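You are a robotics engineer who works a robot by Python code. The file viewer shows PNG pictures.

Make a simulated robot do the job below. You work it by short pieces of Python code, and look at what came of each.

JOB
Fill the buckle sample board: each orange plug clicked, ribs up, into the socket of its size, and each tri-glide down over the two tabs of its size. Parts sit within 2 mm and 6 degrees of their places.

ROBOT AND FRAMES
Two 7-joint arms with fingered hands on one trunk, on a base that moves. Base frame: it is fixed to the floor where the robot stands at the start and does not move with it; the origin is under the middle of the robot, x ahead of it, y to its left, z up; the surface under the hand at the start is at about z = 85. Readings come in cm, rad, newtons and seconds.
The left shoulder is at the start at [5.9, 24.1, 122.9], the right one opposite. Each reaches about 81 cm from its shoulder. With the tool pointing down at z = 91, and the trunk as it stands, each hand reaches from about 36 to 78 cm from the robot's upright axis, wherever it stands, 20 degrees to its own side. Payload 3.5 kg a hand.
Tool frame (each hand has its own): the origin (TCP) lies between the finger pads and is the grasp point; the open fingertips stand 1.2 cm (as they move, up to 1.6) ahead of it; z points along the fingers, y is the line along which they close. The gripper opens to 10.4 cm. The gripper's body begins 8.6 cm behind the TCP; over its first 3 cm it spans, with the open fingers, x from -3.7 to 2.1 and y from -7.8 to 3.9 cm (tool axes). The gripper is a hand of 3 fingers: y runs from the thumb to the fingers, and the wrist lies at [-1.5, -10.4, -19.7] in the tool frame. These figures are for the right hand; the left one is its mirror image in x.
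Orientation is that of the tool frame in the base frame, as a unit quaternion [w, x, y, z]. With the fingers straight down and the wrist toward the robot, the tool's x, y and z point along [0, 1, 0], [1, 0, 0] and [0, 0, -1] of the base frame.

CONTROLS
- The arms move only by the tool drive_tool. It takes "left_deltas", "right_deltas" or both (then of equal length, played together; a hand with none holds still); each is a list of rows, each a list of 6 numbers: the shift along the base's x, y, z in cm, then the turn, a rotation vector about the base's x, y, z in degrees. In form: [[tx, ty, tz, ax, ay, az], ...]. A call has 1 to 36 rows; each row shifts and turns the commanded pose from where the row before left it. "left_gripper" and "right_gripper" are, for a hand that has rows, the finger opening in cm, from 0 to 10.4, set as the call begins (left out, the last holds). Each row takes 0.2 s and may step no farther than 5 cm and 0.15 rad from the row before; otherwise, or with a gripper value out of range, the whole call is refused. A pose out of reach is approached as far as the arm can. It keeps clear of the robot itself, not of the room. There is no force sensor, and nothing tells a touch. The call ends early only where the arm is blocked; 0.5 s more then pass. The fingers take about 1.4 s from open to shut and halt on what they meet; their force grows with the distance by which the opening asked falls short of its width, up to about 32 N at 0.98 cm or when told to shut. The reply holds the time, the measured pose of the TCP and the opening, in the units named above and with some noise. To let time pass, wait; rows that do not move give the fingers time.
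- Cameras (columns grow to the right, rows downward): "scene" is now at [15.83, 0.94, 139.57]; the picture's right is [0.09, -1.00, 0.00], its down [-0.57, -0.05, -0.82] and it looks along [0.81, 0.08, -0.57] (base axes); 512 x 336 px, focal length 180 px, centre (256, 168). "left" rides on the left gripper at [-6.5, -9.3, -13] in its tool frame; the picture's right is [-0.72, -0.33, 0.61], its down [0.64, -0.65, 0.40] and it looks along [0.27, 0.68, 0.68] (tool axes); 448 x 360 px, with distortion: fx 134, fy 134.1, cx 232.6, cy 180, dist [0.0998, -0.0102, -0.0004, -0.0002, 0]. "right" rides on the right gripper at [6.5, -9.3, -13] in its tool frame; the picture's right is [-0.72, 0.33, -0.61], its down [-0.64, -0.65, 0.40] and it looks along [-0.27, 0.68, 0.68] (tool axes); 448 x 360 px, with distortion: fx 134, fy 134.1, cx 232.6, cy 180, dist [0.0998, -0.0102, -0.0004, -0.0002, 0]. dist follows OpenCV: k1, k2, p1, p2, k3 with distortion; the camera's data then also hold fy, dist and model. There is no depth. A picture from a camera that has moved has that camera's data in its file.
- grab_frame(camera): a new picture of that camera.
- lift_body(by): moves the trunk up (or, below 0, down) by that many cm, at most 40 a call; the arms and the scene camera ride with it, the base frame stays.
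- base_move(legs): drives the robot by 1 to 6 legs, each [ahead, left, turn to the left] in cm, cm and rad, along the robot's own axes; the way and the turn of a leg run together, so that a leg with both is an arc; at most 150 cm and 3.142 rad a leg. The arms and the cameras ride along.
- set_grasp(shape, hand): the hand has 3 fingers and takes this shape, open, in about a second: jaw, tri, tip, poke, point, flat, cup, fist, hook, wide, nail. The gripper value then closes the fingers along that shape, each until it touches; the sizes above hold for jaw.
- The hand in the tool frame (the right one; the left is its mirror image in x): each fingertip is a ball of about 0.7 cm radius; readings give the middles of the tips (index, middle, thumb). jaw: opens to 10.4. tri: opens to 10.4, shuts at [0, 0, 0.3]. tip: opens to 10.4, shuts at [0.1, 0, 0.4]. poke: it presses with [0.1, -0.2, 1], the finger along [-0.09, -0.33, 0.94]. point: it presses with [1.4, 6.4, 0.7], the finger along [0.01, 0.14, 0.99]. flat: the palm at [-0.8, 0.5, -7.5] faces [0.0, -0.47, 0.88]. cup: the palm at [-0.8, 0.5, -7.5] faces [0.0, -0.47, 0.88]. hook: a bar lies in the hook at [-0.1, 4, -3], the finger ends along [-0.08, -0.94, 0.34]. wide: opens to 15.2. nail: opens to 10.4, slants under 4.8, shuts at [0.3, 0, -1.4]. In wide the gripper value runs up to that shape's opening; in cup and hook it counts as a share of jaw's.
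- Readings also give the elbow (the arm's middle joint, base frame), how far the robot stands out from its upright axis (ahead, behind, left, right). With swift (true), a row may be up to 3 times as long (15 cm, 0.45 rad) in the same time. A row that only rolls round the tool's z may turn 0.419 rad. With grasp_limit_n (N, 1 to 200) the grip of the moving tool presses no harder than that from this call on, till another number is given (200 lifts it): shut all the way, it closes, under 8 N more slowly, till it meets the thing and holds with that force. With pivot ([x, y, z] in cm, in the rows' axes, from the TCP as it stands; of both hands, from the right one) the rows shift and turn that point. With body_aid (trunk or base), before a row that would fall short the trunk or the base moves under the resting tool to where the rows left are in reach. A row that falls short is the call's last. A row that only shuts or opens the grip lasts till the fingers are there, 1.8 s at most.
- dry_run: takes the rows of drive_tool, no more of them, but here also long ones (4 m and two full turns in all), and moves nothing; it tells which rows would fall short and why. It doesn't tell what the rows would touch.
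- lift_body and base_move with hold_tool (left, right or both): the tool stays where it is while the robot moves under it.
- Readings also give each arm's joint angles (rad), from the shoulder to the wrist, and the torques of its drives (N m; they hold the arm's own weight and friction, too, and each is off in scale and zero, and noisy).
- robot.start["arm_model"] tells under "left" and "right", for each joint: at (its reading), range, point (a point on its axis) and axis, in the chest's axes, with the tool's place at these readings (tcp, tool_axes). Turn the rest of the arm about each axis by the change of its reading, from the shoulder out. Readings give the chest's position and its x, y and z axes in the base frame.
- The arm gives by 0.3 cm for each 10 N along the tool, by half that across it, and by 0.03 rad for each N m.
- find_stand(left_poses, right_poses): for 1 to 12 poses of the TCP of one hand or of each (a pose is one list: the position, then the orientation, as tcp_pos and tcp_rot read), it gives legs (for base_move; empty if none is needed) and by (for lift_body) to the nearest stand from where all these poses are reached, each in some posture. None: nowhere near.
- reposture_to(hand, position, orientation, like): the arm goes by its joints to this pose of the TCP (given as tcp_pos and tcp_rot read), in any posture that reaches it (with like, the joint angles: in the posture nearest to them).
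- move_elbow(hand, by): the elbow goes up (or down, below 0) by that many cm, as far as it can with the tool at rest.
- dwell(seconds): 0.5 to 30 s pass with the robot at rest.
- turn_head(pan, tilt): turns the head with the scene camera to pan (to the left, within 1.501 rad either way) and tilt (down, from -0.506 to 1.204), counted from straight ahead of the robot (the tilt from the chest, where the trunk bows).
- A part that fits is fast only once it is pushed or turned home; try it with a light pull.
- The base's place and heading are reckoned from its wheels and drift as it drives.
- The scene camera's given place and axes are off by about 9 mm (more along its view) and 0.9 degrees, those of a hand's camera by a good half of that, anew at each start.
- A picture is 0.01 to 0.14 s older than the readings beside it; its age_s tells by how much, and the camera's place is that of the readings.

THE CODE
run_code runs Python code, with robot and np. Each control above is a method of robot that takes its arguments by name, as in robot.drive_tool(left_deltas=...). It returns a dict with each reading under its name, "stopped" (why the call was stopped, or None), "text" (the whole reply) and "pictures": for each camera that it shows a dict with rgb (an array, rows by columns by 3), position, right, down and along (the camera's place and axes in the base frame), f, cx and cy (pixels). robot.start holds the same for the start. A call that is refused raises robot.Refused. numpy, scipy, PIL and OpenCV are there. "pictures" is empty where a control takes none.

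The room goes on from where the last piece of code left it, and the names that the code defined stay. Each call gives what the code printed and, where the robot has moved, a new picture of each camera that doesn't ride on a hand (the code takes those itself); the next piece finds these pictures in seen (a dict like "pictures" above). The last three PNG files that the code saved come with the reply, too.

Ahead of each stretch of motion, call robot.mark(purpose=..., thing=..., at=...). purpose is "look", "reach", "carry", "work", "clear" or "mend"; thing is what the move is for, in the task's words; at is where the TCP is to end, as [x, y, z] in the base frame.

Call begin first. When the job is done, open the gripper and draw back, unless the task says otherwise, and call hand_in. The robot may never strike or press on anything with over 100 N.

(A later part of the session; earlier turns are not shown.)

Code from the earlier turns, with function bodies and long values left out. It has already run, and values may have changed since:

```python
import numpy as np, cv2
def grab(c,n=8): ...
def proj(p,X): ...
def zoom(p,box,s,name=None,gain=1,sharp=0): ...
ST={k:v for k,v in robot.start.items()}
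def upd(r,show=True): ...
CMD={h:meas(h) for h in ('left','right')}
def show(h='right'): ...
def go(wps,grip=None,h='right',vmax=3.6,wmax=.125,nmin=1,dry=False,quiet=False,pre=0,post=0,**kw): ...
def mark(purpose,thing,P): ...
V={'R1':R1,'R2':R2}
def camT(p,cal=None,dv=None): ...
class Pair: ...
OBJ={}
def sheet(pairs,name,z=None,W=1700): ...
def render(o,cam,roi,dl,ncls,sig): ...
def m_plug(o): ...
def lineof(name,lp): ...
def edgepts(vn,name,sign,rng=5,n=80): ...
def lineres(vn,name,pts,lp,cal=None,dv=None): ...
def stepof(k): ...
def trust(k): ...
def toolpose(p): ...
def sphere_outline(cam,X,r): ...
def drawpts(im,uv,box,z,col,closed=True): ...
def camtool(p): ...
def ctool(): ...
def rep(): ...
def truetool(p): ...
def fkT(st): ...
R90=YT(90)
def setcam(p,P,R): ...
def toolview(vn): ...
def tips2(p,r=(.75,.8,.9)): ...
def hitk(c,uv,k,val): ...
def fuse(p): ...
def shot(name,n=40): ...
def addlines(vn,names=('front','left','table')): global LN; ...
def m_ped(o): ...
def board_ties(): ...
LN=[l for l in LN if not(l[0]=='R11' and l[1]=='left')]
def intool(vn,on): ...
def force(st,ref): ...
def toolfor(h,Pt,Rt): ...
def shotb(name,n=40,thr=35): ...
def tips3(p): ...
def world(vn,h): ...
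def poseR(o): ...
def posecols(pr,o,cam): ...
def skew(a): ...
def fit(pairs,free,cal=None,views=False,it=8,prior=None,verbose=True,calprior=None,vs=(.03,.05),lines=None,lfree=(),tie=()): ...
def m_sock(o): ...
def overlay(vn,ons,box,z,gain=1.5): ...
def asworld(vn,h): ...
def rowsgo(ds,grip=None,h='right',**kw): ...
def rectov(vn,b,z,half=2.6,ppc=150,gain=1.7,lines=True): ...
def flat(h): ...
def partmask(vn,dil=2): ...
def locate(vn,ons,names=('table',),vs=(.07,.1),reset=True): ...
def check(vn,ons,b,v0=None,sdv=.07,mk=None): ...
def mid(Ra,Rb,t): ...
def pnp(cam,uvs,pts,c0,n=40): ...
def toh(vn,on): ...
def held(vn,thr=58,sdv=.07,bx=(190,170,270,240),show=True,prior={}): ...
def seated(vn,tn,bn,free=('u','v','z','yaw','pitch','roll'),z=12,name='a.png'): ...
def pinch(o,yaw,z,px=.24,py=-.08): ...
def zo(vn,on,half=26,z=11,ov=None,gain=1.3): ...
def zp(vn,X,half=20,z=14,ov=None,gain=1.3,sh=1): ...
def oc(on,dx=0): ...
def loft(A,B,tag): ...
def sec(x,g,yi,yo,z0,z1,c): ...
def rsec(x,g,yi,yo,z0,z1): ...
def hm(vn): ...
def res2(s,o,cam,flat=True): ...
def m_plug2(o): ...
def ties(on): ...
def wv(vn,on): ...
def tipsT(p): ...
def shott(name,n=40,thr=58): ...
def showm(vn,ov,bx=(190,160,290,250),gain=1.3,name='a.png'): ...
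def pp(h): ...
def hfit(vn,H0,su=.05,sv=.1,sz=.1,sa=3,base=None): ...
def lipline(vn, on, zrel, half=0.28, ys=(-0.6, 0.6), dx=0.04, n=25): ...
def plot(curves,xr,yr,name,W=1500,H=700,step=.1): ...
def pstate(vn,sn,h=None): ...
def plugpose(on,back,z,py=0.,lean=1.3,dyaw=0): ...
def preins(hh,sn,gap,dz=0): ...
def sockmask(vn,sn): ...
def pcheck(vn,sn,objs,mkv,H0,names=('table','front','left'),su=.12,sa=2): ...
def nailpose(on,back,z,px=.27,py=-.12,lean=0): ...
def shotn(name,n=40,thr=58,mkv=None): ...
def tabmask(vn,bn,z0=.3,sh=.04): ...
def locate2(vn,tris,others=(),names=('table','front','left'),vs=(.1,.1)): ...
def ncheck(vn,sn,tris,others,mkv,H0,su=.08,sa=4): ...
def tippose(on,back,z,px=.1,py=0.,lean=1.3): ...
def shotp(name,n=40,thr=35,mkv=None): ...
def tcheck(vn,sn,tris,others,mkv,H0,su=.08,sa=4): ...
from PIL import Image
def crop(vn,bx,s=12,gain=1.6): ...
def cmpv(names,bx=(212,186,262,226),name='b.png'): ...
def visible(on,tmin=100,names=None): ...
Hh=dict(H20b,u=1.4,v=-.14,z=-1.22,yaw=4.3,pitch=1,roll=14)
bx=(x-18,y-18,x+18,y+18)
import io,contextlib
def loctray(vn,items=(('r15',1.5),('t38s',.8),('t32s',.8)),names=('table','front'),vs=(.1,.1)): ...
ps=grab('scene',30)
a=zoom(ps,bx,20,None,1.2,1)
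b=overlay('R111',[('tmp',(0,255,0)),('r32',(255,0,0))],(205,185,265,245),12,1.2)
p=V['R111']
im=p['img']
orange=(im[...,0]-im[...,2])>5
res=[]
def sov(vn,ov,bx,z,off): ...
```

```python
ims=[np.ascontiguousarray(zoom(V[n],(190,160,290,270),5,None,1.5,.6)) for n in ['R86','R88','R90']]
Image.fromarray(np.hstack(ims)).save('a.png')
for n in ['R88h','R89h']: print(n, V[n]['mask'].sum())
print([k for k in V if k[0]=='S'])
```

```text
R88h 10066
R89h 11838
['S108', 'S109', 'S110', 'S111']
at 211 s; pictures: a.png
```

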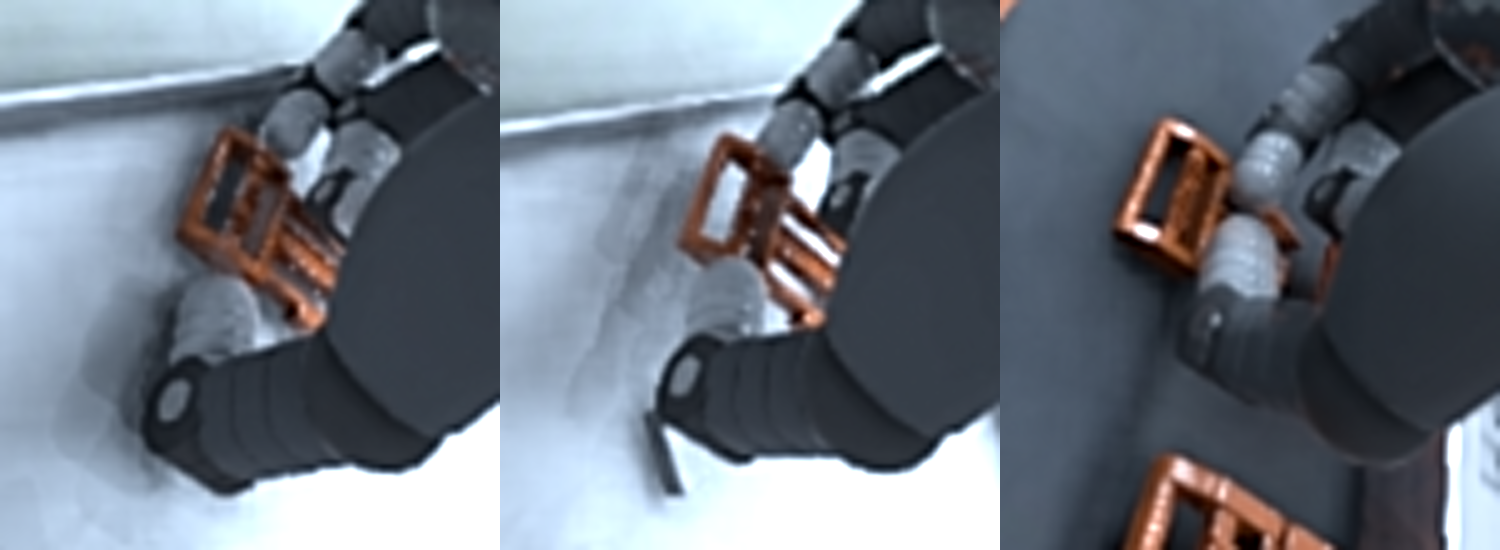

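```python
from scipy.optimize import least_squares
def raytool(vn,uv,x):
    cam=camT(V[vn+'h']);f=lambda q:proj(cam,R90@np.array([x,q[0],q[1]]))-np.array(uv)
    return least_squares(f,[-3,-1]).x
for x in [.6,.9,1.2]:
    a=raytool('R88',(227,235),x);b=raytool('R96',(231.3,222),x)
    ta=np.array(V['R88']['st']['right_fingertips'][2])[1:];tb=np.array(V['R96']['st']['right_fingertips'][2])[1:]
    print(x,'nail',np.round(a,2),np.round(ta-a,2),round(np.linalg.norm(ta-a),2),'tip',np.round(b,2),np.round(tb-b,2),round(np.linalg.norm(tb-b),2))
# physically constrained pose of the tilted plug
OBJ['tmp']=dict(res[0][1])
for i in range(2):
    o=OBJ['tmp'];r=np.radians(o['roll'])
    z0=85.48+1.26*np.sin(r)+.31*np.cos(r)
    fit([Pair('R111','tmp',w=2.5)],{'tmp':['u','v','z','yaw','pitch','roll']},it=8,prior={('tmp','pitch'):(2.7,1)},tie=[({('tmp','z'):1,('tmp','roll'):-(1.26*np.cos(r)-.31*np.sin(r))*np.pi/180},z0-(1.26*np.cos(r)-.31*np.sin(r))*r,.03)])
for n in ['R87','R88','R89']:
    P,R=truetool(V[n]);print(n,np.round(P,2),np.round(V[n]['dv'],2))
```

```text
0.6 nail [-4.39 -1.8 ] [2.06 0.3 ] 2.08 tip [-3.03 -1.71] [0.79 2.03] 2.18
0.9 nail [-4.63 -2.33] [2.3  0.83] 2.44 tip [-3.33 -2.24] [1.09 2.56] 2.78
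1.2 nail [-4.87 -2.85] [2.54 1.35] 2.88 tip [-3.64 -2.77] [1.4  3.09] 3.39
tmp u=50.79(0.03) v=-20.74(0.03) z=86.21(0.05) yaw=-0.84(0.87) pitch=2.64(0.89) roll=19.64(1.96)
cost 109.5 rms [('R111', 'tmp', 3.5)]
tmp u=50.79(0.03) v=-20.74(0.03) z=86.21(0.04) yaw=-0.73(0.83) pitch=2.65(0.86) roll=19.86(1.91)
cost 110.1 rms [('R111', 'tmp', 3.5)]
R87 [ 47.46 -23.64  84.72] [0. 0. 0. 0. 0. 0.]
R88 [ 47.74 -23.34  86.6 ] [0. 0. 0. 0. 0. 0.]
R89 [54.85 14.6  87.23] [ 0.04 -0.09 -0.07 -0.18 -0.11  0.  ]
at 211 s; pictures: none, as the robot has not moved
```

```python
OBJ['p20']=dict(OBJ['tmp'])
Pn,Rn=nailpose('p20',1.1,84.8,px=.2,py=-.17,lean=0);print(Pn)
mark('mend','20 mm plug',Pn)
go([(np.array([Pn[0]-.1,Pn[1]+.3,89.0]),Rn)])
r=robot.set_grasp(shape='nail',hand='right');upd(r,False);show('right')
rows=[[0,0,0],[0,0,-.1],[0,0,-.15],[0,0,-.2],[0,0,-.3],[.03,-.1,-.5],[.04,-.1,-.8],[.03,-.1,-.7],[0,0,-.4]]
rowsgo(rows,grip=3.7,grasp_limit_n=200)
print(ST['right_fingertips'])
p=shotn('R112')
loctray('R112',items=(('t38s',.8),('t32s',.8)))
Image.fromarray(np.hstack([zoom(p,(0,0,448,360),2,None,1.1),overlay('R112',[('p20',(0,255,0)),('r32',(255,0,0)),('r15',(255,0,0))],(190,175,290,275),7.2,1.2)[:720]])).save('a.png')
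```

```text
[ 49.89532648 -20.55703089  84.8       ]
t 211.3 stop None P [ 49.69 -20.57  88.96] yaw 89.2 err [-0.1  -0.31 -0.04] [ 0.1 -0.1 -0. ] open 3.03
t 212.2 stop None P [ 49.72 -20.54  88.92] yaw 89.2 err [-0.07 -0.28 -0.08] [ 0.1 -0.1 -0. ] open 9.92
t 215.4 stop None P [ 49.8  -20.54  85.69] yaw 89.2 err [-0.09  0.01 -0.16] [ 0.1 -0.  -0. ] open 3.73
[[0.13, 2.6, -1.37], [-0.91, -0.43, -4.72], [0.12, -2.76, -1.5]]
lines [0.12, 0.21]
R112 [ 0.03  0.01 -0.07  0.    0.01  0.07]; cost 20.2 rms [('R112', 't38s', 2.8), ('R112', 't32s', 3.5)]
tool [ 49.76 -20.61  85.75] [-0.13 -0.05 -0.1 ]
at 215 s; pictures: scene, a.png
```

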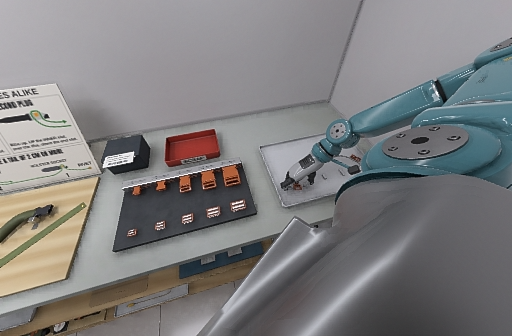

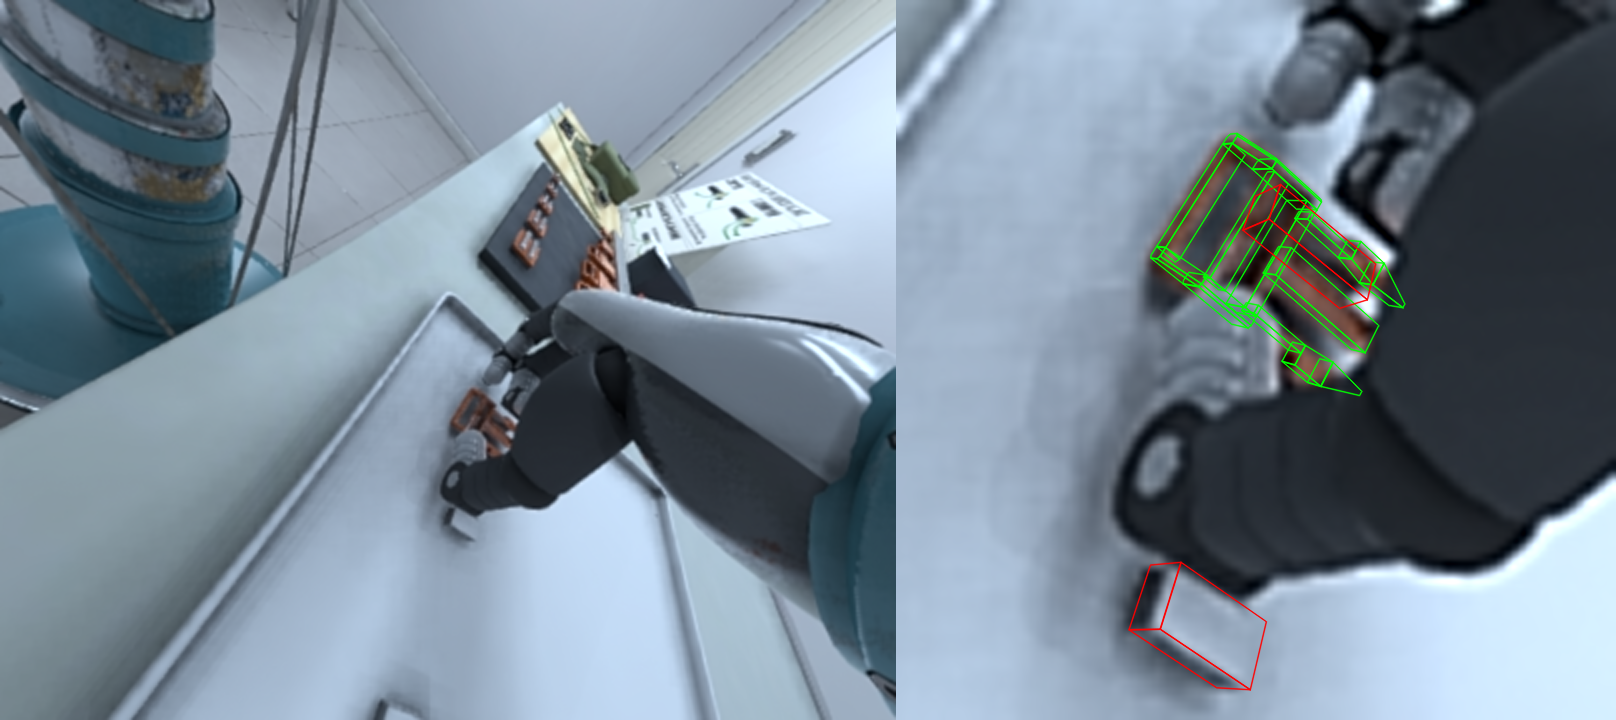

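```python
loctray('R112',items=(('r15',.7),('t38s',.8),('t32s',.8)))
OBJ['tmp']=dict(OBJ['p20'])
o=OBJ['tmp'];r=np.radians(o['roll']);z0=85.48+1.26*np.sin(r)+.31*np.cos(r)
prs=[Pair('R112','tmp',w=2.5)]
fit(prs,{'tmp':['u','v','z','yaw','pitch','roll']},it=8,prior={('tmp','pitch'):(2.7,2)},tie=[({('tmp','z'):1,('tmp','roll'):-(1.26*np.cos(r)-.31*np.sin(r))*np.pi/180},z0-(1.26*np.cos(r)-.31*np.sin(r))*r,.03)])
hh=toh('R112','tmp');print({k:round(float(hh[k]),2) for k in ['u','v','z','yaw','pitch','roll']})
for uv,xs in [((239.2,257.2),[-.3,-.6,-.9]),((226.5,239.5),[.6,.9]),((226,252),[.6,.9])]:
    for x in xs: print(uv,x,np.round(raytool('R112',uv,x),2))
Image.fromarray(np.hstack([zoom(V['R112'],(205,180,275,275),10,None,1.4,.8),overlay('R112',[('tmp',(0,255,0)),('r32',(255,0,0)),('r15',(255,0,0))],(205,180,275,275),10,1.4)])).save('a.png')
```

```text
lines [0.11, 0.16]
R112 [ 0.09 -0.02 -0.09 -0.01  0.    0.03]; cost 29.6 rms [('R112', 'r15', 5.4), ('R112', 't38s', 3.2), ('R112', 't32s', 3.7)]
tool [ 49.78 -20.58  85.81] [-0.11 -0.03 -0.04]
tmp u=50.73(0.03) v=-20.78(0.03) z=86.21(0.03) yaw=0.04(0.85) pitch=3.37(1.09) roll=20.05(1.12)
cost 226.5 rms [('R112', 'tmp', 3.9)]
{'u': 0.95, 'v': -0.18, 'z': 0.4, 'yaw': 0.85, 'pitch': 3.37, 'roll': 19.92}
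(239.2, 257.2) -0.3 [-5.87 -3.2 ]
(239.2, 257.2) -0.6 [-5.72 -2.8 ]
(239.2, 257.2) -0.9 [-5.57 -2.4 ]
(226.5, 239.5) 0.6 [-4.83 -1.99]
(226.5, 239.5) 0.9 [-5.05 -2.51]
(226, 252) 0.6 [-5.9  -2.58]
(226, 252) 0.9 [-6.07 -3.07]
at 215 s; pictures: a.png
```

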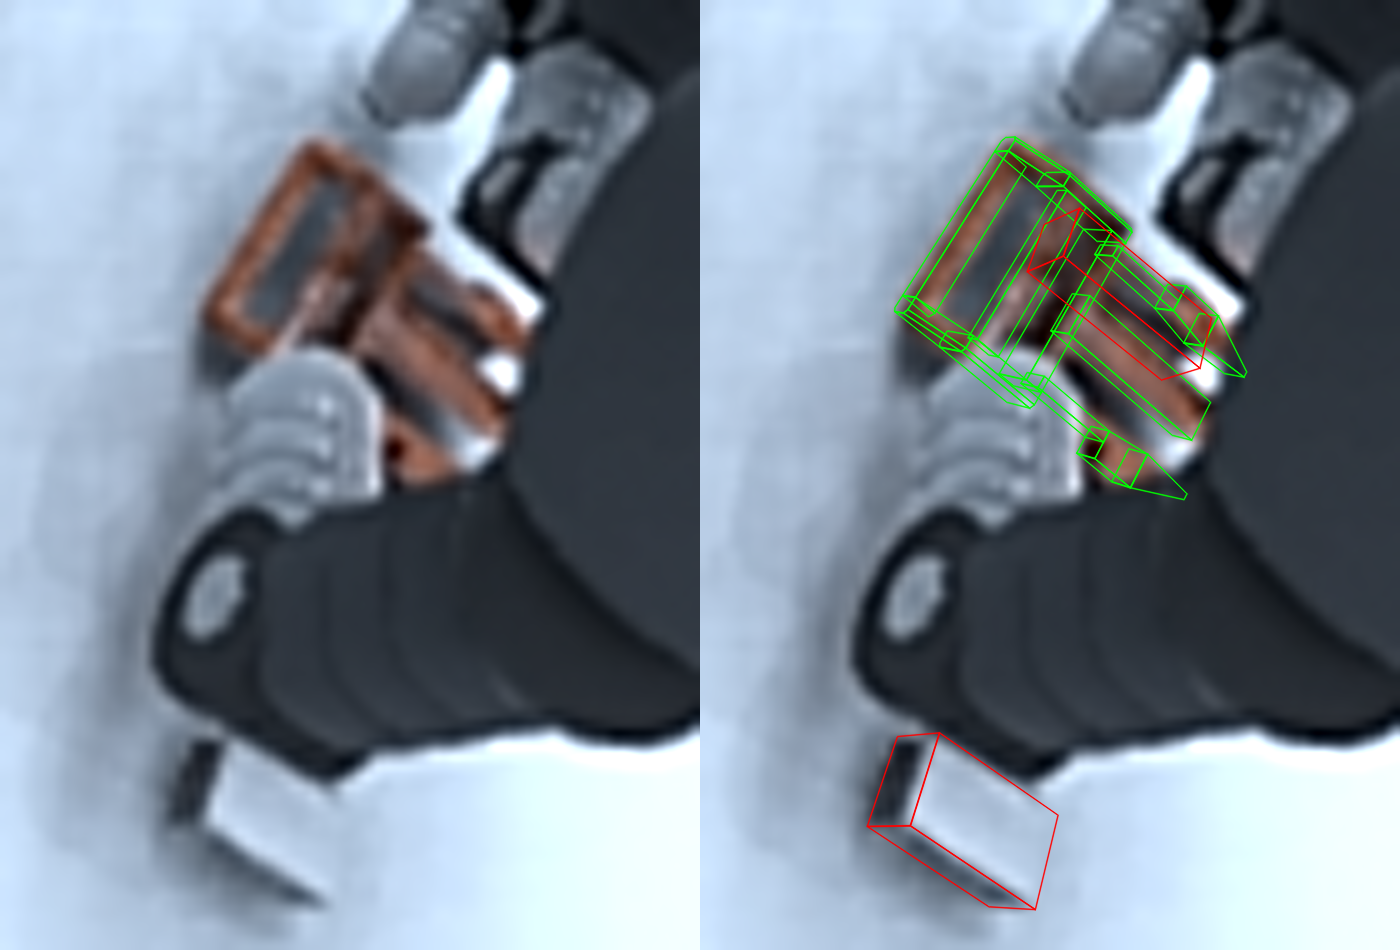

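```python
rowsgo([[0.03,-.05,-.45],[0,0,-.35],[0,0,-.18]])
print(force(ST,V['R112']['st']),ST['right_fingertips'])
rowsgo([[0,0,0]],grip=0,grasp_limit_n=4)
print(force(ST,V['R112']['st']),ST['right_fingertips'])
p=shotn('R113',n=20)
Image.fromarray(np.hstack([zoom(V['R112'],(205,180,275,255),10,None,1.4,.8),zoom(V['R113'],(205,180,275,255),10,None,1.4,.8)])).save('a.png')
```

```text
t 216.3 stop None P [ 49.7  -20.6   84.86] yaw 89.2 err [-0.23  0.   -0.01] [ 0.1 -0.1 -0. ] open 3.73
[-0.3 -0.5 -0.3] [[0.13, 2.6, -1.37], [-0.91, -0.43, -4.72], [0.12, -2.76, -1.5]]
t 217.6 stop None P [ 49.71 -20.61  84.86] yaw 89.2 err [-0.22 -0.   -0.01] [ 0.1 -0.1 -0. ] open 1.92
[ 0.2  0.3 -0.8] [[0.27, 1.4, -1.42], [-0.98, -0.42, -5.12], [0.2, -1.93, -1.55]]
at 218 s; pictures: scene, a.png
```

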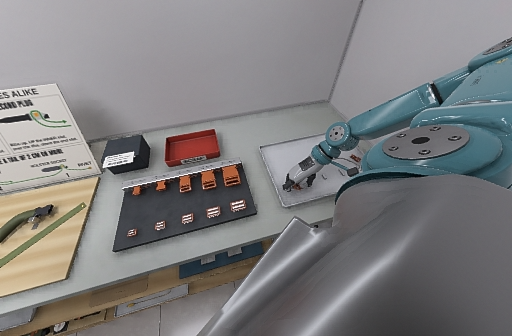

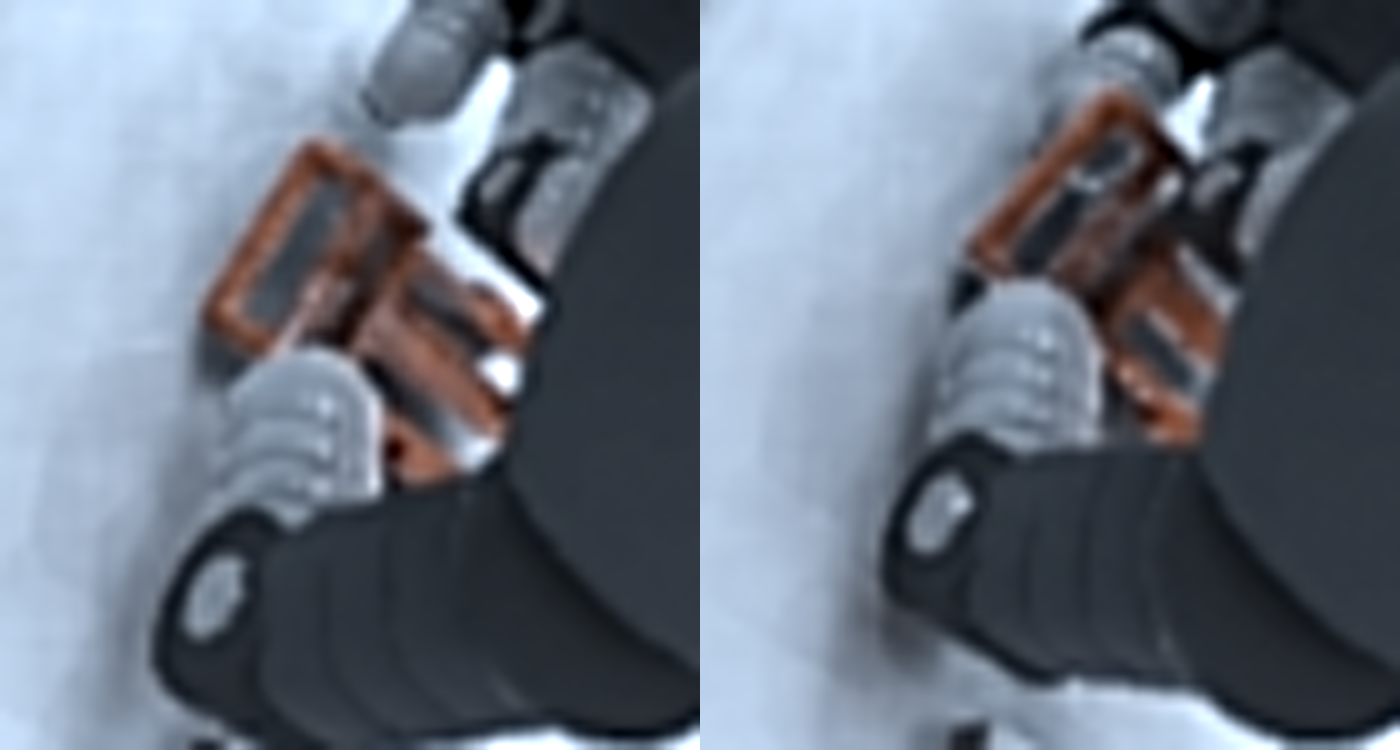

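```python
p=V['R113'];im=p['img'];orange=(im[...,0]-im[...,2])>5
p['mask']=p['mask']&~cv2.dilate(orange.astype(np.uint8),np.ones((2,2),np.uint8)).astype(bool)
loctray('R113',items=(('t38s',.8),('t32s',.8)))
res=[]
for roll in [30,40,50]:
    r=np.radians(roll);z0=85.48+1.26*np.sin(r)+.31*np.cos(r)
    OBJ['tmp']=dict(OBJ['p20'],u=50.75,v=-20.75,z=z0,roll=roll,yaw=0)
    prs=[Pair('R113','tmp',w=2.5)]
    c=fit(prs,{'tmp':['u','v','z','yaw','pitch','roll']},it=12,prior={('tmp','pitch'):(2.7,4)},tie=[({('tmp','z'):1,('tmp','roll'):-(1.26*np.cos(r)-.31*np.sin(r))*np.pi/180},z0-(1.26*np.cos(r)-.31*np.sin(r))*r,.06)])
    res.append((c,dict(OBJ['tmp'])))
res.sort(key=lambda x:x[0]);OBJ['tmp']=res[0][1]
hh=toh('R113','tmp');print({k:round(float(hh[k]),2) for k in ['u','v','z','yaw','pitch','roll']})
sheet([Pair('R113','tmp',w=2.5)],'a.png',z=13)
```

```text
lines [0.07, 0.17]
R113 [ 0.02 -0.07 -0.09 -0.04  0.02  0.1 ]; cost 19.2 rms [('R113', 't38s', 3.5), ('R113', 't32s', 3.7)]
tool [ 49.72 -20.67  84.96] [-0.2  -0.07  0.09]
tmp u=50.68(0.04) v=-20.59(0.05) z=86.50(0.06) yaw=0.27(1.11) pitch=7.92(1.20) roll=36.00(1.80)
cost 218.3 rms [('R113', 'tmp', 4.2)]
tmp u=50.68(0.04) v=-20.58(0.05) z=86.48(0.06) yaw=0.10(1.05) pitch=8.23(1.22) roll=35.30(1.98)
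cost 218.9 rms [('R113', 'tmp', 4.2)]
tmp u=50.66(0.04) v=-20.60(0.05) z=86.51(0.06) yaw=0.17(1.04) pitch=8.37(1.21) roll=35.26(1.94)
cost 218.9 rms [('R113', 'tmp', 4.2)]
{'u': 0.95, 'v': 0.1, 'z': 1.54, 'yaw': 1.12, 'pitch': 8.01, 'roll': 35.92}
at 218 s; pictures: a.png
```

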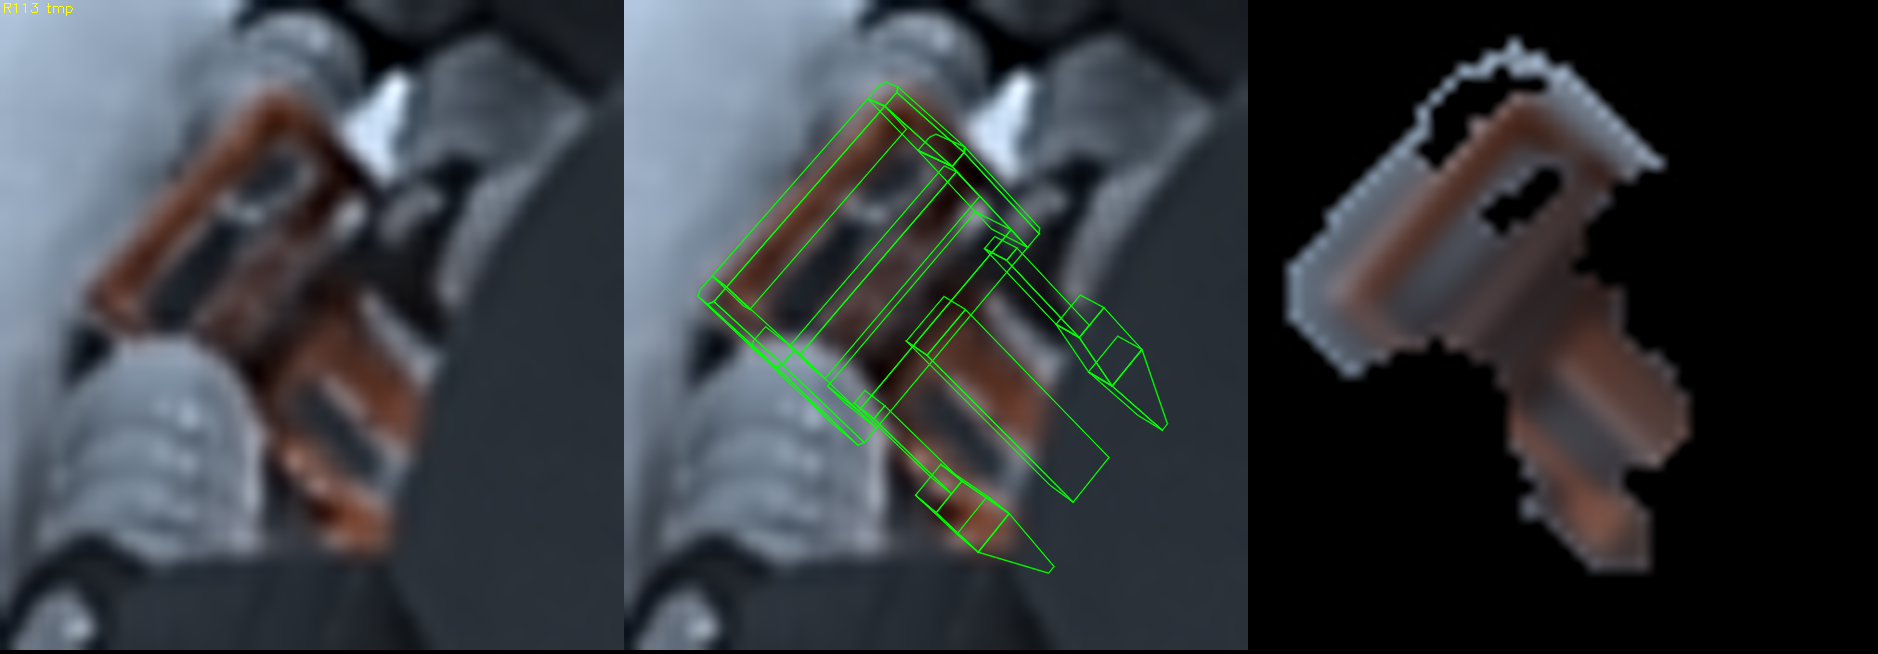

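```python
mark('mend','20 mm plug',CMD['right'][0]+[-1.7,-1.3,0])
rowsgo([[-.25,-.15,.03],[-.45,-.35,0],[-.5,-.4,0],[-.35,-.3,0],[-.15,-.1,0]])
print(force(ST,V['R112']['st']),ST['right_fingertips'])
p=shotn('R114',n=8)
rowsgo([[0,0,0],[0,0,0],[0.05,.15,0],[0.1,.2,0],[0.1,.1,0],[0,0,0]],grip=4.0,grasp_limit_n=200)
print(ST['right_fingertips'])
p=shotn('R115')
Image.fromarray(np.hstack([zoom(V['R114'],(205,180,275,255),10,None,1.4,.8),zoom(V['R115'],(205,180,275,255),10,None,1.4,.8)])).save('a.png')
```

```text
t 219.1 stop None P [ 48.29 -22.    84.8 ] yaw 89.2 err [ 0.06 -0.09 -0.1 ] [ 0.1 -0.1 -0. ] open 0.77
[1.4 0.  2.9] [[0.34, 0.97, -1.44], [-0.98, -0.32, -5.39], [0.28, -1.31, -1.56]]
t 221.8 stop None P [ 48.42 -21.62  84.79] yaw 89.2 err [-0.05 -0.16 -0.11] [ 0.1 -0.1 -0. ] open 3.98
[[0.08, 2.77, -1.36], [-0.96, -0.37, -4.85], [0.19, -2.73, -1.52]]
at 222 s; pictures: scene, a.png
```

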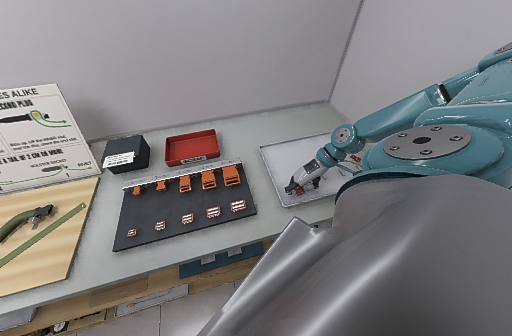

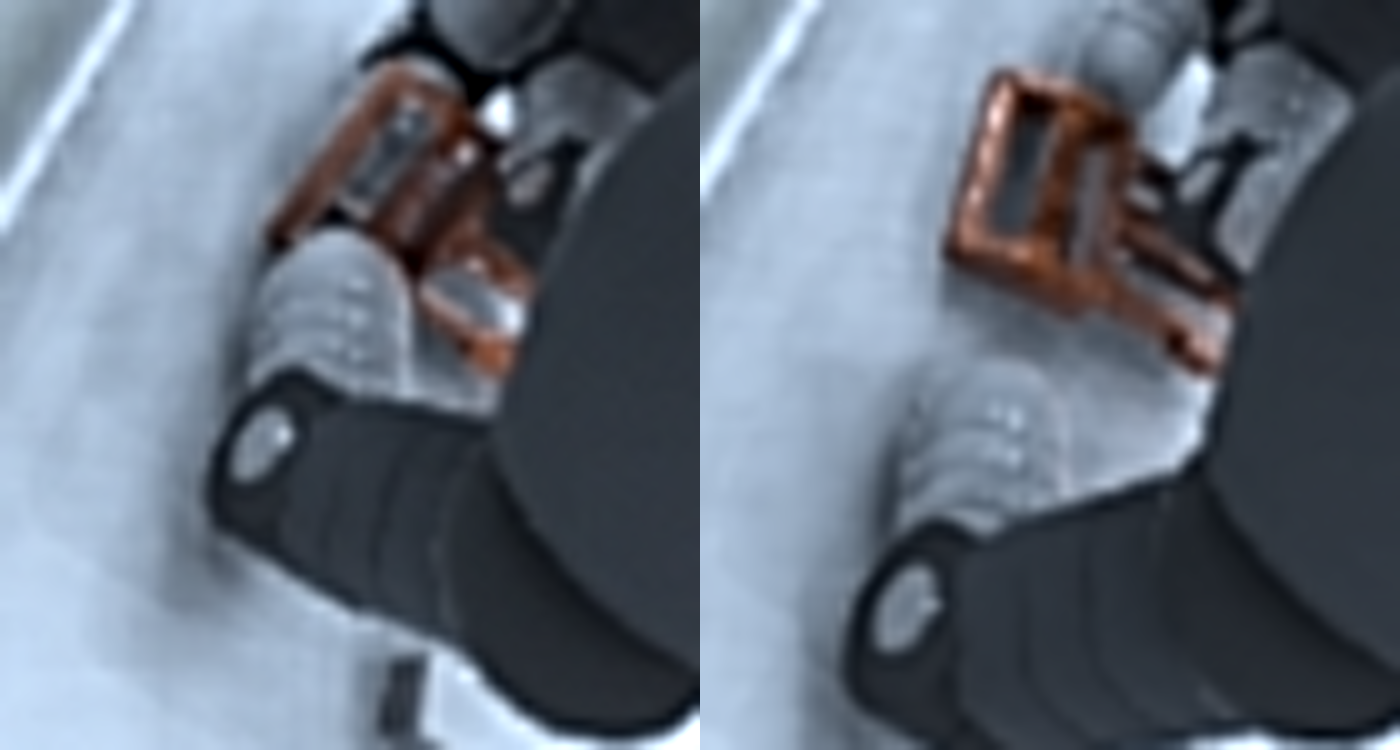

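```python
def unorange(vn):
    p=V[vn];im=p['img'];orange=(im[...,0]-im[...,2])>8
    p['mask']=p['mask']&~cv2.dilate(orange.astype(np.uint8),np.ones((2,2),np.uint8)).astype(bool);toolview(vn)
unorange('R115')
loctray('R115',items=(('t38s',.8),('t32s',.8)))
res=[]
for roll,z,v,pit in [(0,85.8,-20.8,2.7),(-10,86.1,-21,0),(10,86.0,-21,0),(0,86.2,-21,-8)]:
    OBJ['tmp']=dict(OBJ['p20'],u=49.1,v=v,z=z,roll=roll,yaw=6,pitch=pit)
    prs=[Pair('R115','tmp',w=2.5)]
    c=fit(prs,{'tmp':['u','v','z','yaw','pitch','roll']},it=14,prior={('tmp','z'):(z,.15)})
    res.append((c,dict(OBJ['tmp'])))
res.sort(key=lambda x:x[0]);OBJ['tmp']=res[0][1]
hh=toh('R115','tmp');print({k:round(float(hh[k]),2) for k in ['u','v','z','yaw','pitch','roll']})
Image.fromarray(np.hstack([zoom(V['R115'],(215,175,275,235),14,None,1.4,.8),overlay('R115',[('tmp',(0,255,0)),('r32',(255,0,0))],(215,175,275,235),14,1.4)])).save('a.png')
ps=grab('scene',30);V['S115']=ps;ps['dv']=V['S108']['dv'].copy()
Image.fromarray(np.hstack([zoom(ps,bx,20,None,1.2,1),zoom(V['S108'],bx,20,None,1.2,1)])).save('b.png')
```

```text
lines [0.09, 0.23]
R115 [ 0.16 -0.12 -0.17  0.03  0.11  0.12]; cost 24.5 rms [('R115', 't38s', 3.8), ('R115', 't32s', 4.2)]
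tool [ 48.46 -21.59  85.04] [-0.01 -0.13  0.14]
tmp u=49.08(0.06) v=-20.74(0.08) z=86.08(0.10) yaw=7.96(0.81) pitch=-5.58(1.31) roll=2.92(1.19)
cost 221.6 rms [('R115', 'tmp', 3.9)]
tmp u=49.03(0.05) v=-20.81(0.08) z=86.16(0.09) yaw=7.82(0.83) pitch=-5.70(1.36) roll=2.34(1.09)
cost 223.3 rms [('R115', 'tmp', 3.9)]
tmp u=49.00(0.05) v=-20.95(0.08) z=86.14(0.09) yaw=6.12(0.78) pitch=-0.76(1.16) roll=1.43(1.07)
cost 274.8 rms [('R115', 'tmp', 4.2)]
tmp u=49.01(0.05) v=-20.84(0.08) z=86.20(0.09) yaw=7.75(0.80) pitch=-5.79(1.33) roll=2.13(1.04)
cost 224.1 rms [('R115', 'tmp', 3.9)]
{'u': 0.6, 'v': 0.86, 'z': 1.03, 'yaw': 8.84, 'pitch': -5.48, 'roll': 2.73}
at 222 s; pictures: a.png, b.png
```

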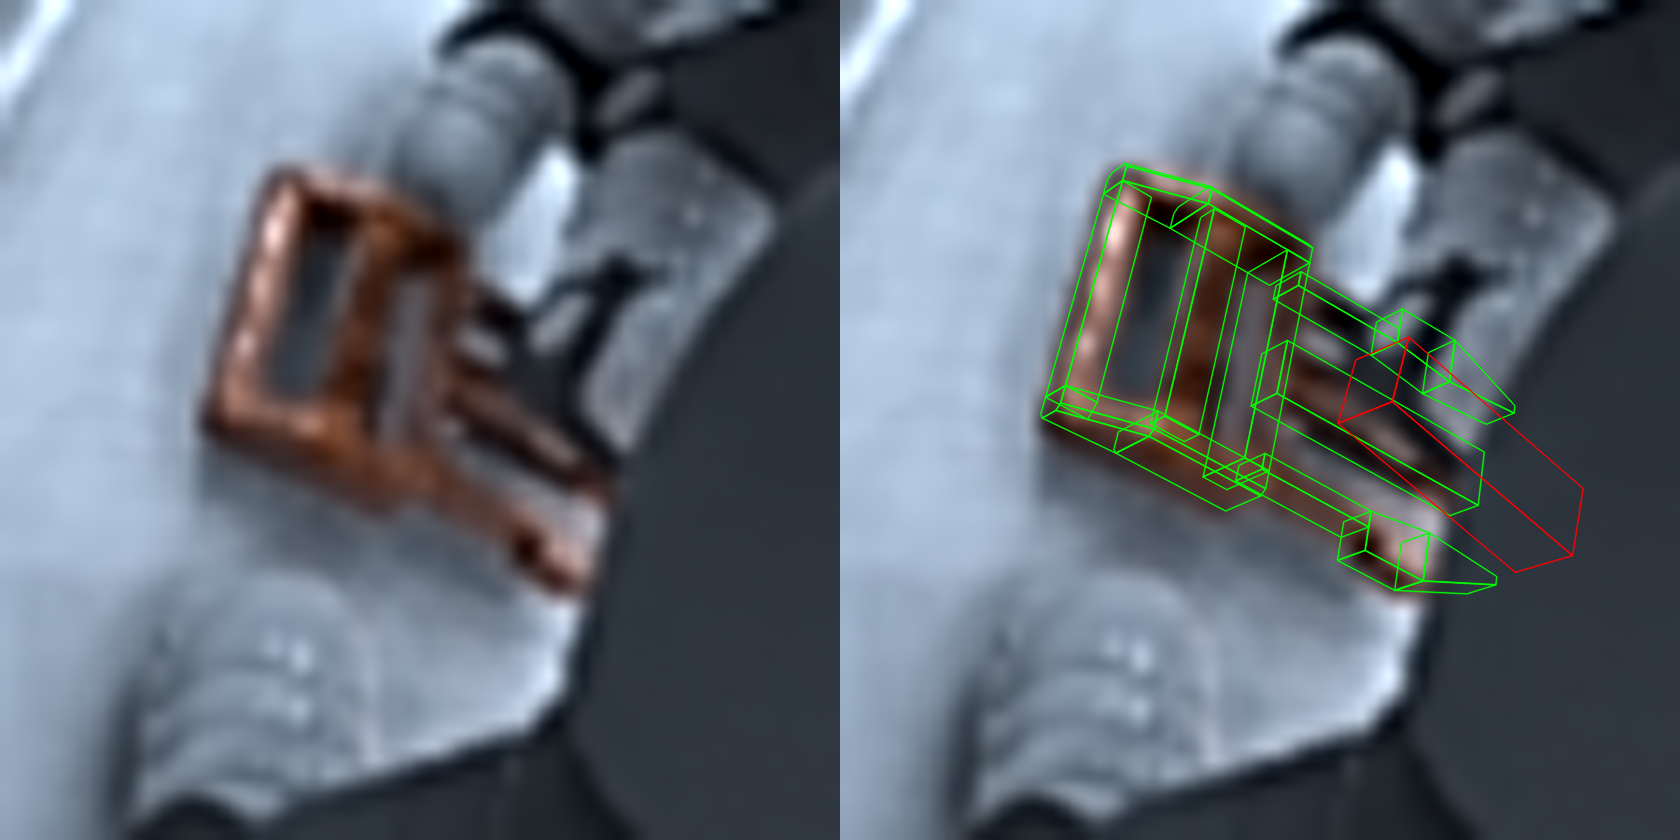

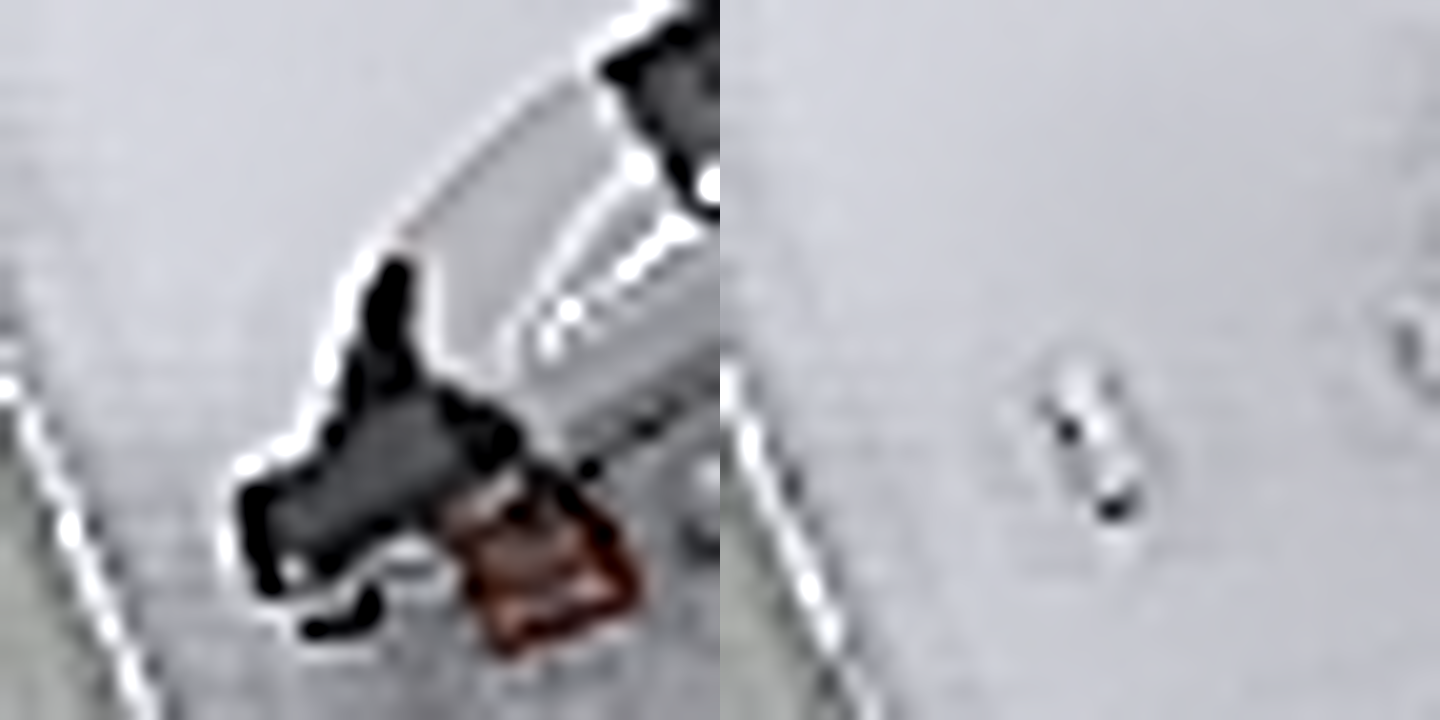

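```python
mark('reach','20 mm plug',CMD['right'][0]+[0,.85,-.12])
rowsgo([[0,.3,0,0,0,2.5],[0,.35,-.05,0,0,3.5],[0,.25,-.07,0,0,2.3]])
print(force(ST,V['R112']['st']),ST['right_fingertips'])
p=shotn('R116');unorange('R116')
loctray('R116',items=(('t38s',.8),('t32s',.8)))
def tilt_tie(on):
    o=OBJ[on];a=np.radians(-o['pitch']);k=1.8*np.cos(a)-.37*np.sin(a)
    return [({(on,'z'):1,(on,'pitch'):k*np.pi/180},85.48+1.8*np.sin(a)+.37*np.cos(a)-k*a,.05)]
prs=[Pair('R116','tmp',w=2.5)]
fit(prs,{'tmp':['u','v','z','yaw','pitch','roll']},it=14,tie=tilt_tie('tmp'))
hh=toh('R116','tmp');print({k:round(float(hh[k]),2) for k in ['u','v','z','yaw','pitch','roll']})
Image.fromarray(np.hstack([zoom(V['R116'],(215,175,275,235),14,None,1.4,.8),overlay('R116',[('tmp',(0,255,0)),('r32',(255,0,0))],(215,175,275,235),14,1.4)])).save('a.png')
```

```text
t 222.7 stop None P [ 48.37 -20.76  84.76] yaw 97.5 err [-0.1  -0.2  -0.02] [ 0.1 -0.1 -0.1] open 3.99
[ 0.1 -0.9  2. ] [[0.06, 2.56, -1.39], [-0.96, -0.37, -4.85], [0.19, -2.73, -1.52]]
lines [0.08, 0.19]
R116 [ 0.04 -0.02 -0.05 -0.01  0.03  0.06]; cost 16.1 rms [('R116', 't38s', 2.9), ('R116', 't32s', 3.6)]
tool [ 48.34 -20.78  84.85] [-0.14 -0.22  0.07]
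tmp u=48.96(0.02) v=-20.84(0.05) z=86.01(0.05) yaw=8.75(0.84) pitch=-5.01(1.18) roll=2.68(0.97)
cost 299.4 rms [('R116', 'tmp', 4.2)]
{'u': 0.61, 'v': -0.14, 'z': 1.16, 'yaw': 1.29, 'pitch': -4.95, 'roll': 2.48}
at 223 s; pictures: scene, a.png
```

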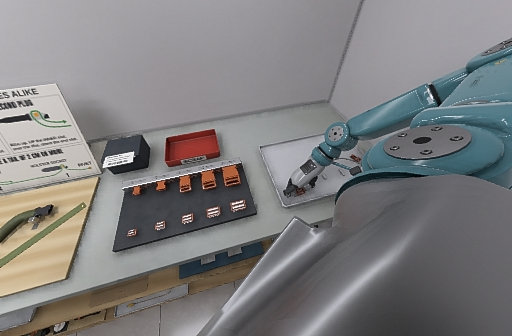

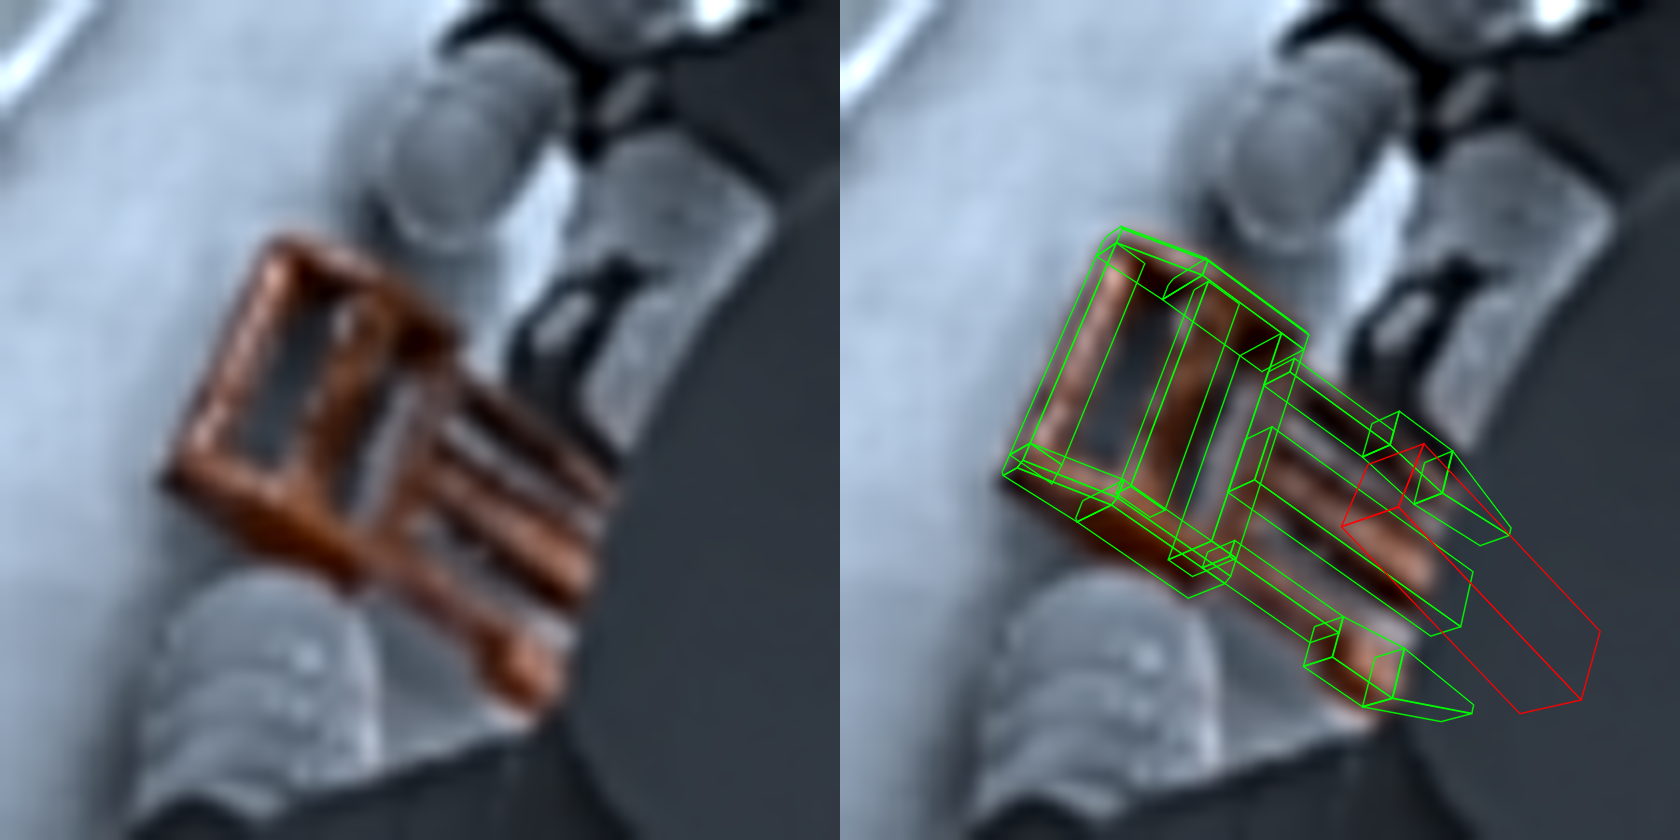

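```python
H116=toh('R116','tmp')
rowsgo([[0,0,-.1]])
print(force(ST,V['R112']['st']))
rowsgo([[0,0,0]],grip=0,grasp_limit_n=7)
print(force(ST,V['R112']['st']),ST['right_fingertips'])
p=shotn('R117');unorange('R117')
loctray('R117',items=(('t38s',.8),('t32s',.8)))
h=hfit('R117',dict(H116,z=H116['z']+.08),su=.15,sv=.12,sz=.12,sa=4)
print({k:round(float(asworld('R117',h)[k]),2) for k in ['u','v','z','yaw','pitch','roll']})
showm('R117',[(asworld('R117',OBJ['h']),(0,255,0))],gain=1.4,bx=(210,175,280,245))
```

```text
t 223.4 stop None P [ 48.28 -20.63  84.54] yaw 97.5 err [-0.2  -0.08 -0.14] [ 0.1 -0.  -0.1] open 4.2
[0.4 0.1 0.1]
t 224.3 stop None P [ 48.26 -20.57  84.59] yaw 97.4 err [-0.22 -0.02 -0.09] [ 0.1 -0.1 -0.2] open 2.79
[0.3 0.3 4.1] [[0.23, 1.8, -1.38], [-0.96, -0.37, -4.85], [0.27, -2.26, -1.51]]
lines [0.08, 0.21]
R117 [ 0.1   0.   -0.08  0.    0.07  0.07]; cost 17.0 rms [('R117', 't38s', 2.9), ('R117', 't32s', 3.7)]
tool [ 48.33 -20.59  84.81] [-0.15 -0.04  0.13]
h u=0.45(0.04) v=-0.05(0.06) z=1.24(0.07) yaw=2.21(0.79) pitch=-4.52(1.19) roll=2.02(0.98)
cost 255.1 rms [('R117h', 'h', 4.1)]
tip in hand [3.06 0.05 1.45]
{'u': 48.78, 'v': -20.59, 'z': 86.05, 'yaw': 9.55, 'pitch': -4.6, 'roll': 2.27}
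at 224 s; pictures: scene, a.png
```

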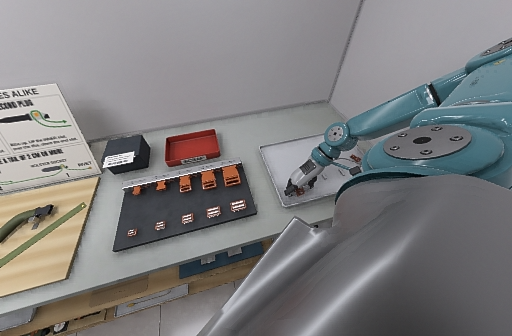

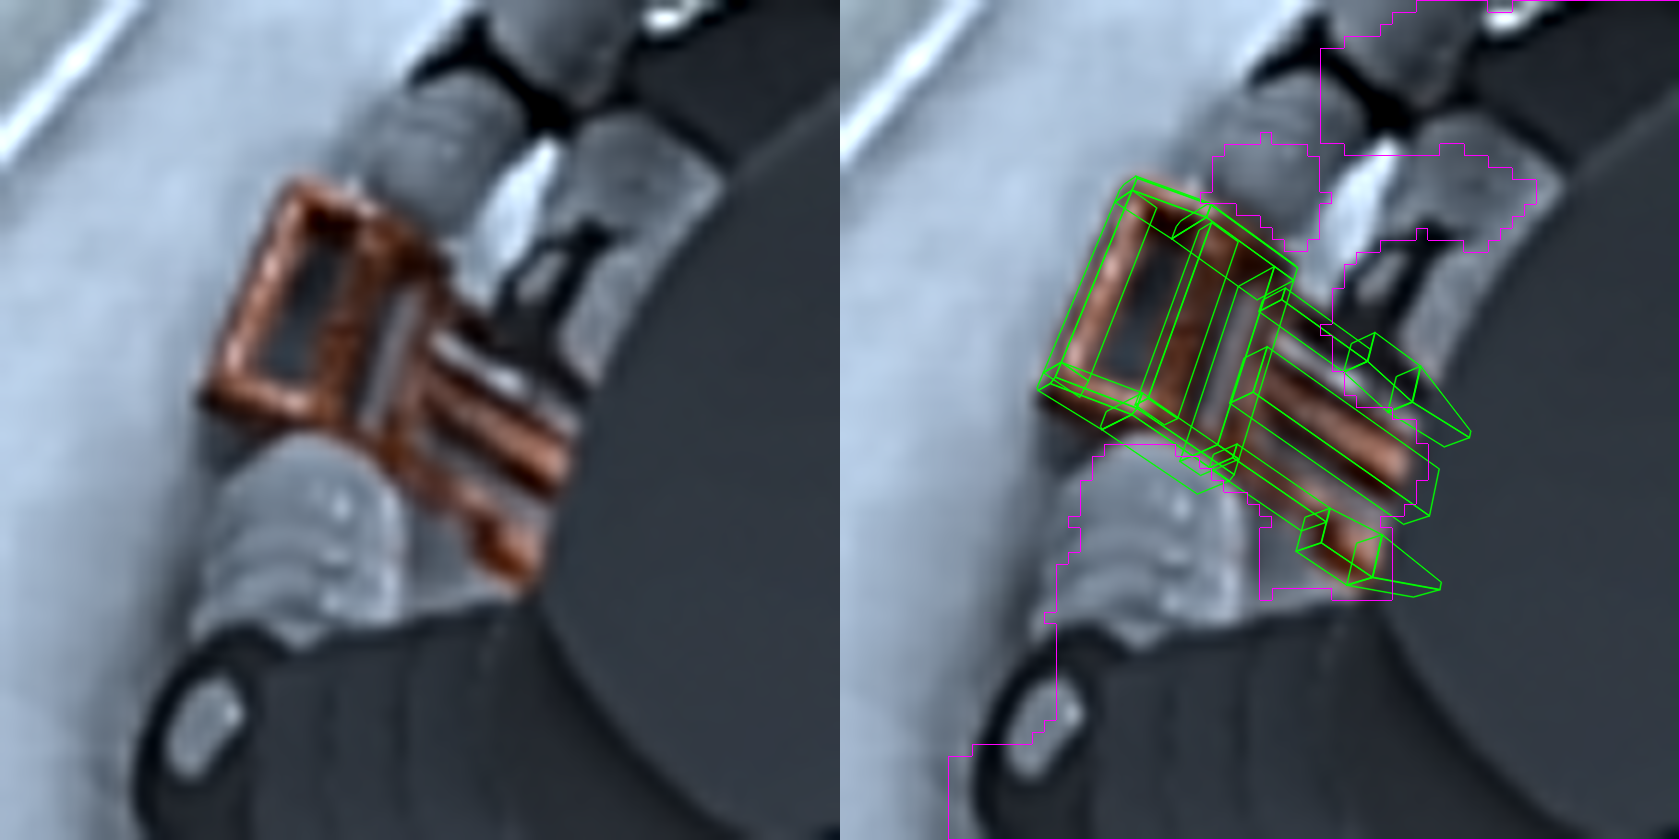

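```python
H117=dict(h)
Pt,Rt=preins(H117,'s20',.6,dz=.1)
mark('carry','20 mm plug',Pt)
rowsgo([[0,0,.12],[0,0,.15],[0,0,.35],[0,0,.6],[0,0,.7]])
print(ST['right_fingertips'])
p=shotn('R118');unorange('R118')
h=hfit('R118',H117,su=.15,sv=.15,sz=.15,sa=5)
showm('R118',[(asworld('R118',OBJ['h']),(0,255,0))],gain=1.3,bx=(210,175,280,245))
cmpv(['R117','R118'],bx=(216,182,266,232))
```

```text
[56.08 22.21 87.21] [-2.7  4.4 -2.2]
t 225.8 stop None P [ 48.32 -20.76  86.36] yaw 97.4 err [-0.16 -0.21 -0.24] [-0.  -0.1 -0.2] open 1.97
[[0.33, 1.74, -1.29], [-0.89, -0.37, -5.76], [0.32, -2.0, -1.5]]
h u=0.42(0.04) v=-0.01(0.06) z=1.27(0.07) yaw=1.84(0.61) pitch=-7.77(0.87) roll=2.59(0.96)
cost 217.5 rms [('R118h', 'h', 4.0)]
tip in hand [3.01 0.08 1.62]
at 226 s; pictures: scene, a.png, b.png
```

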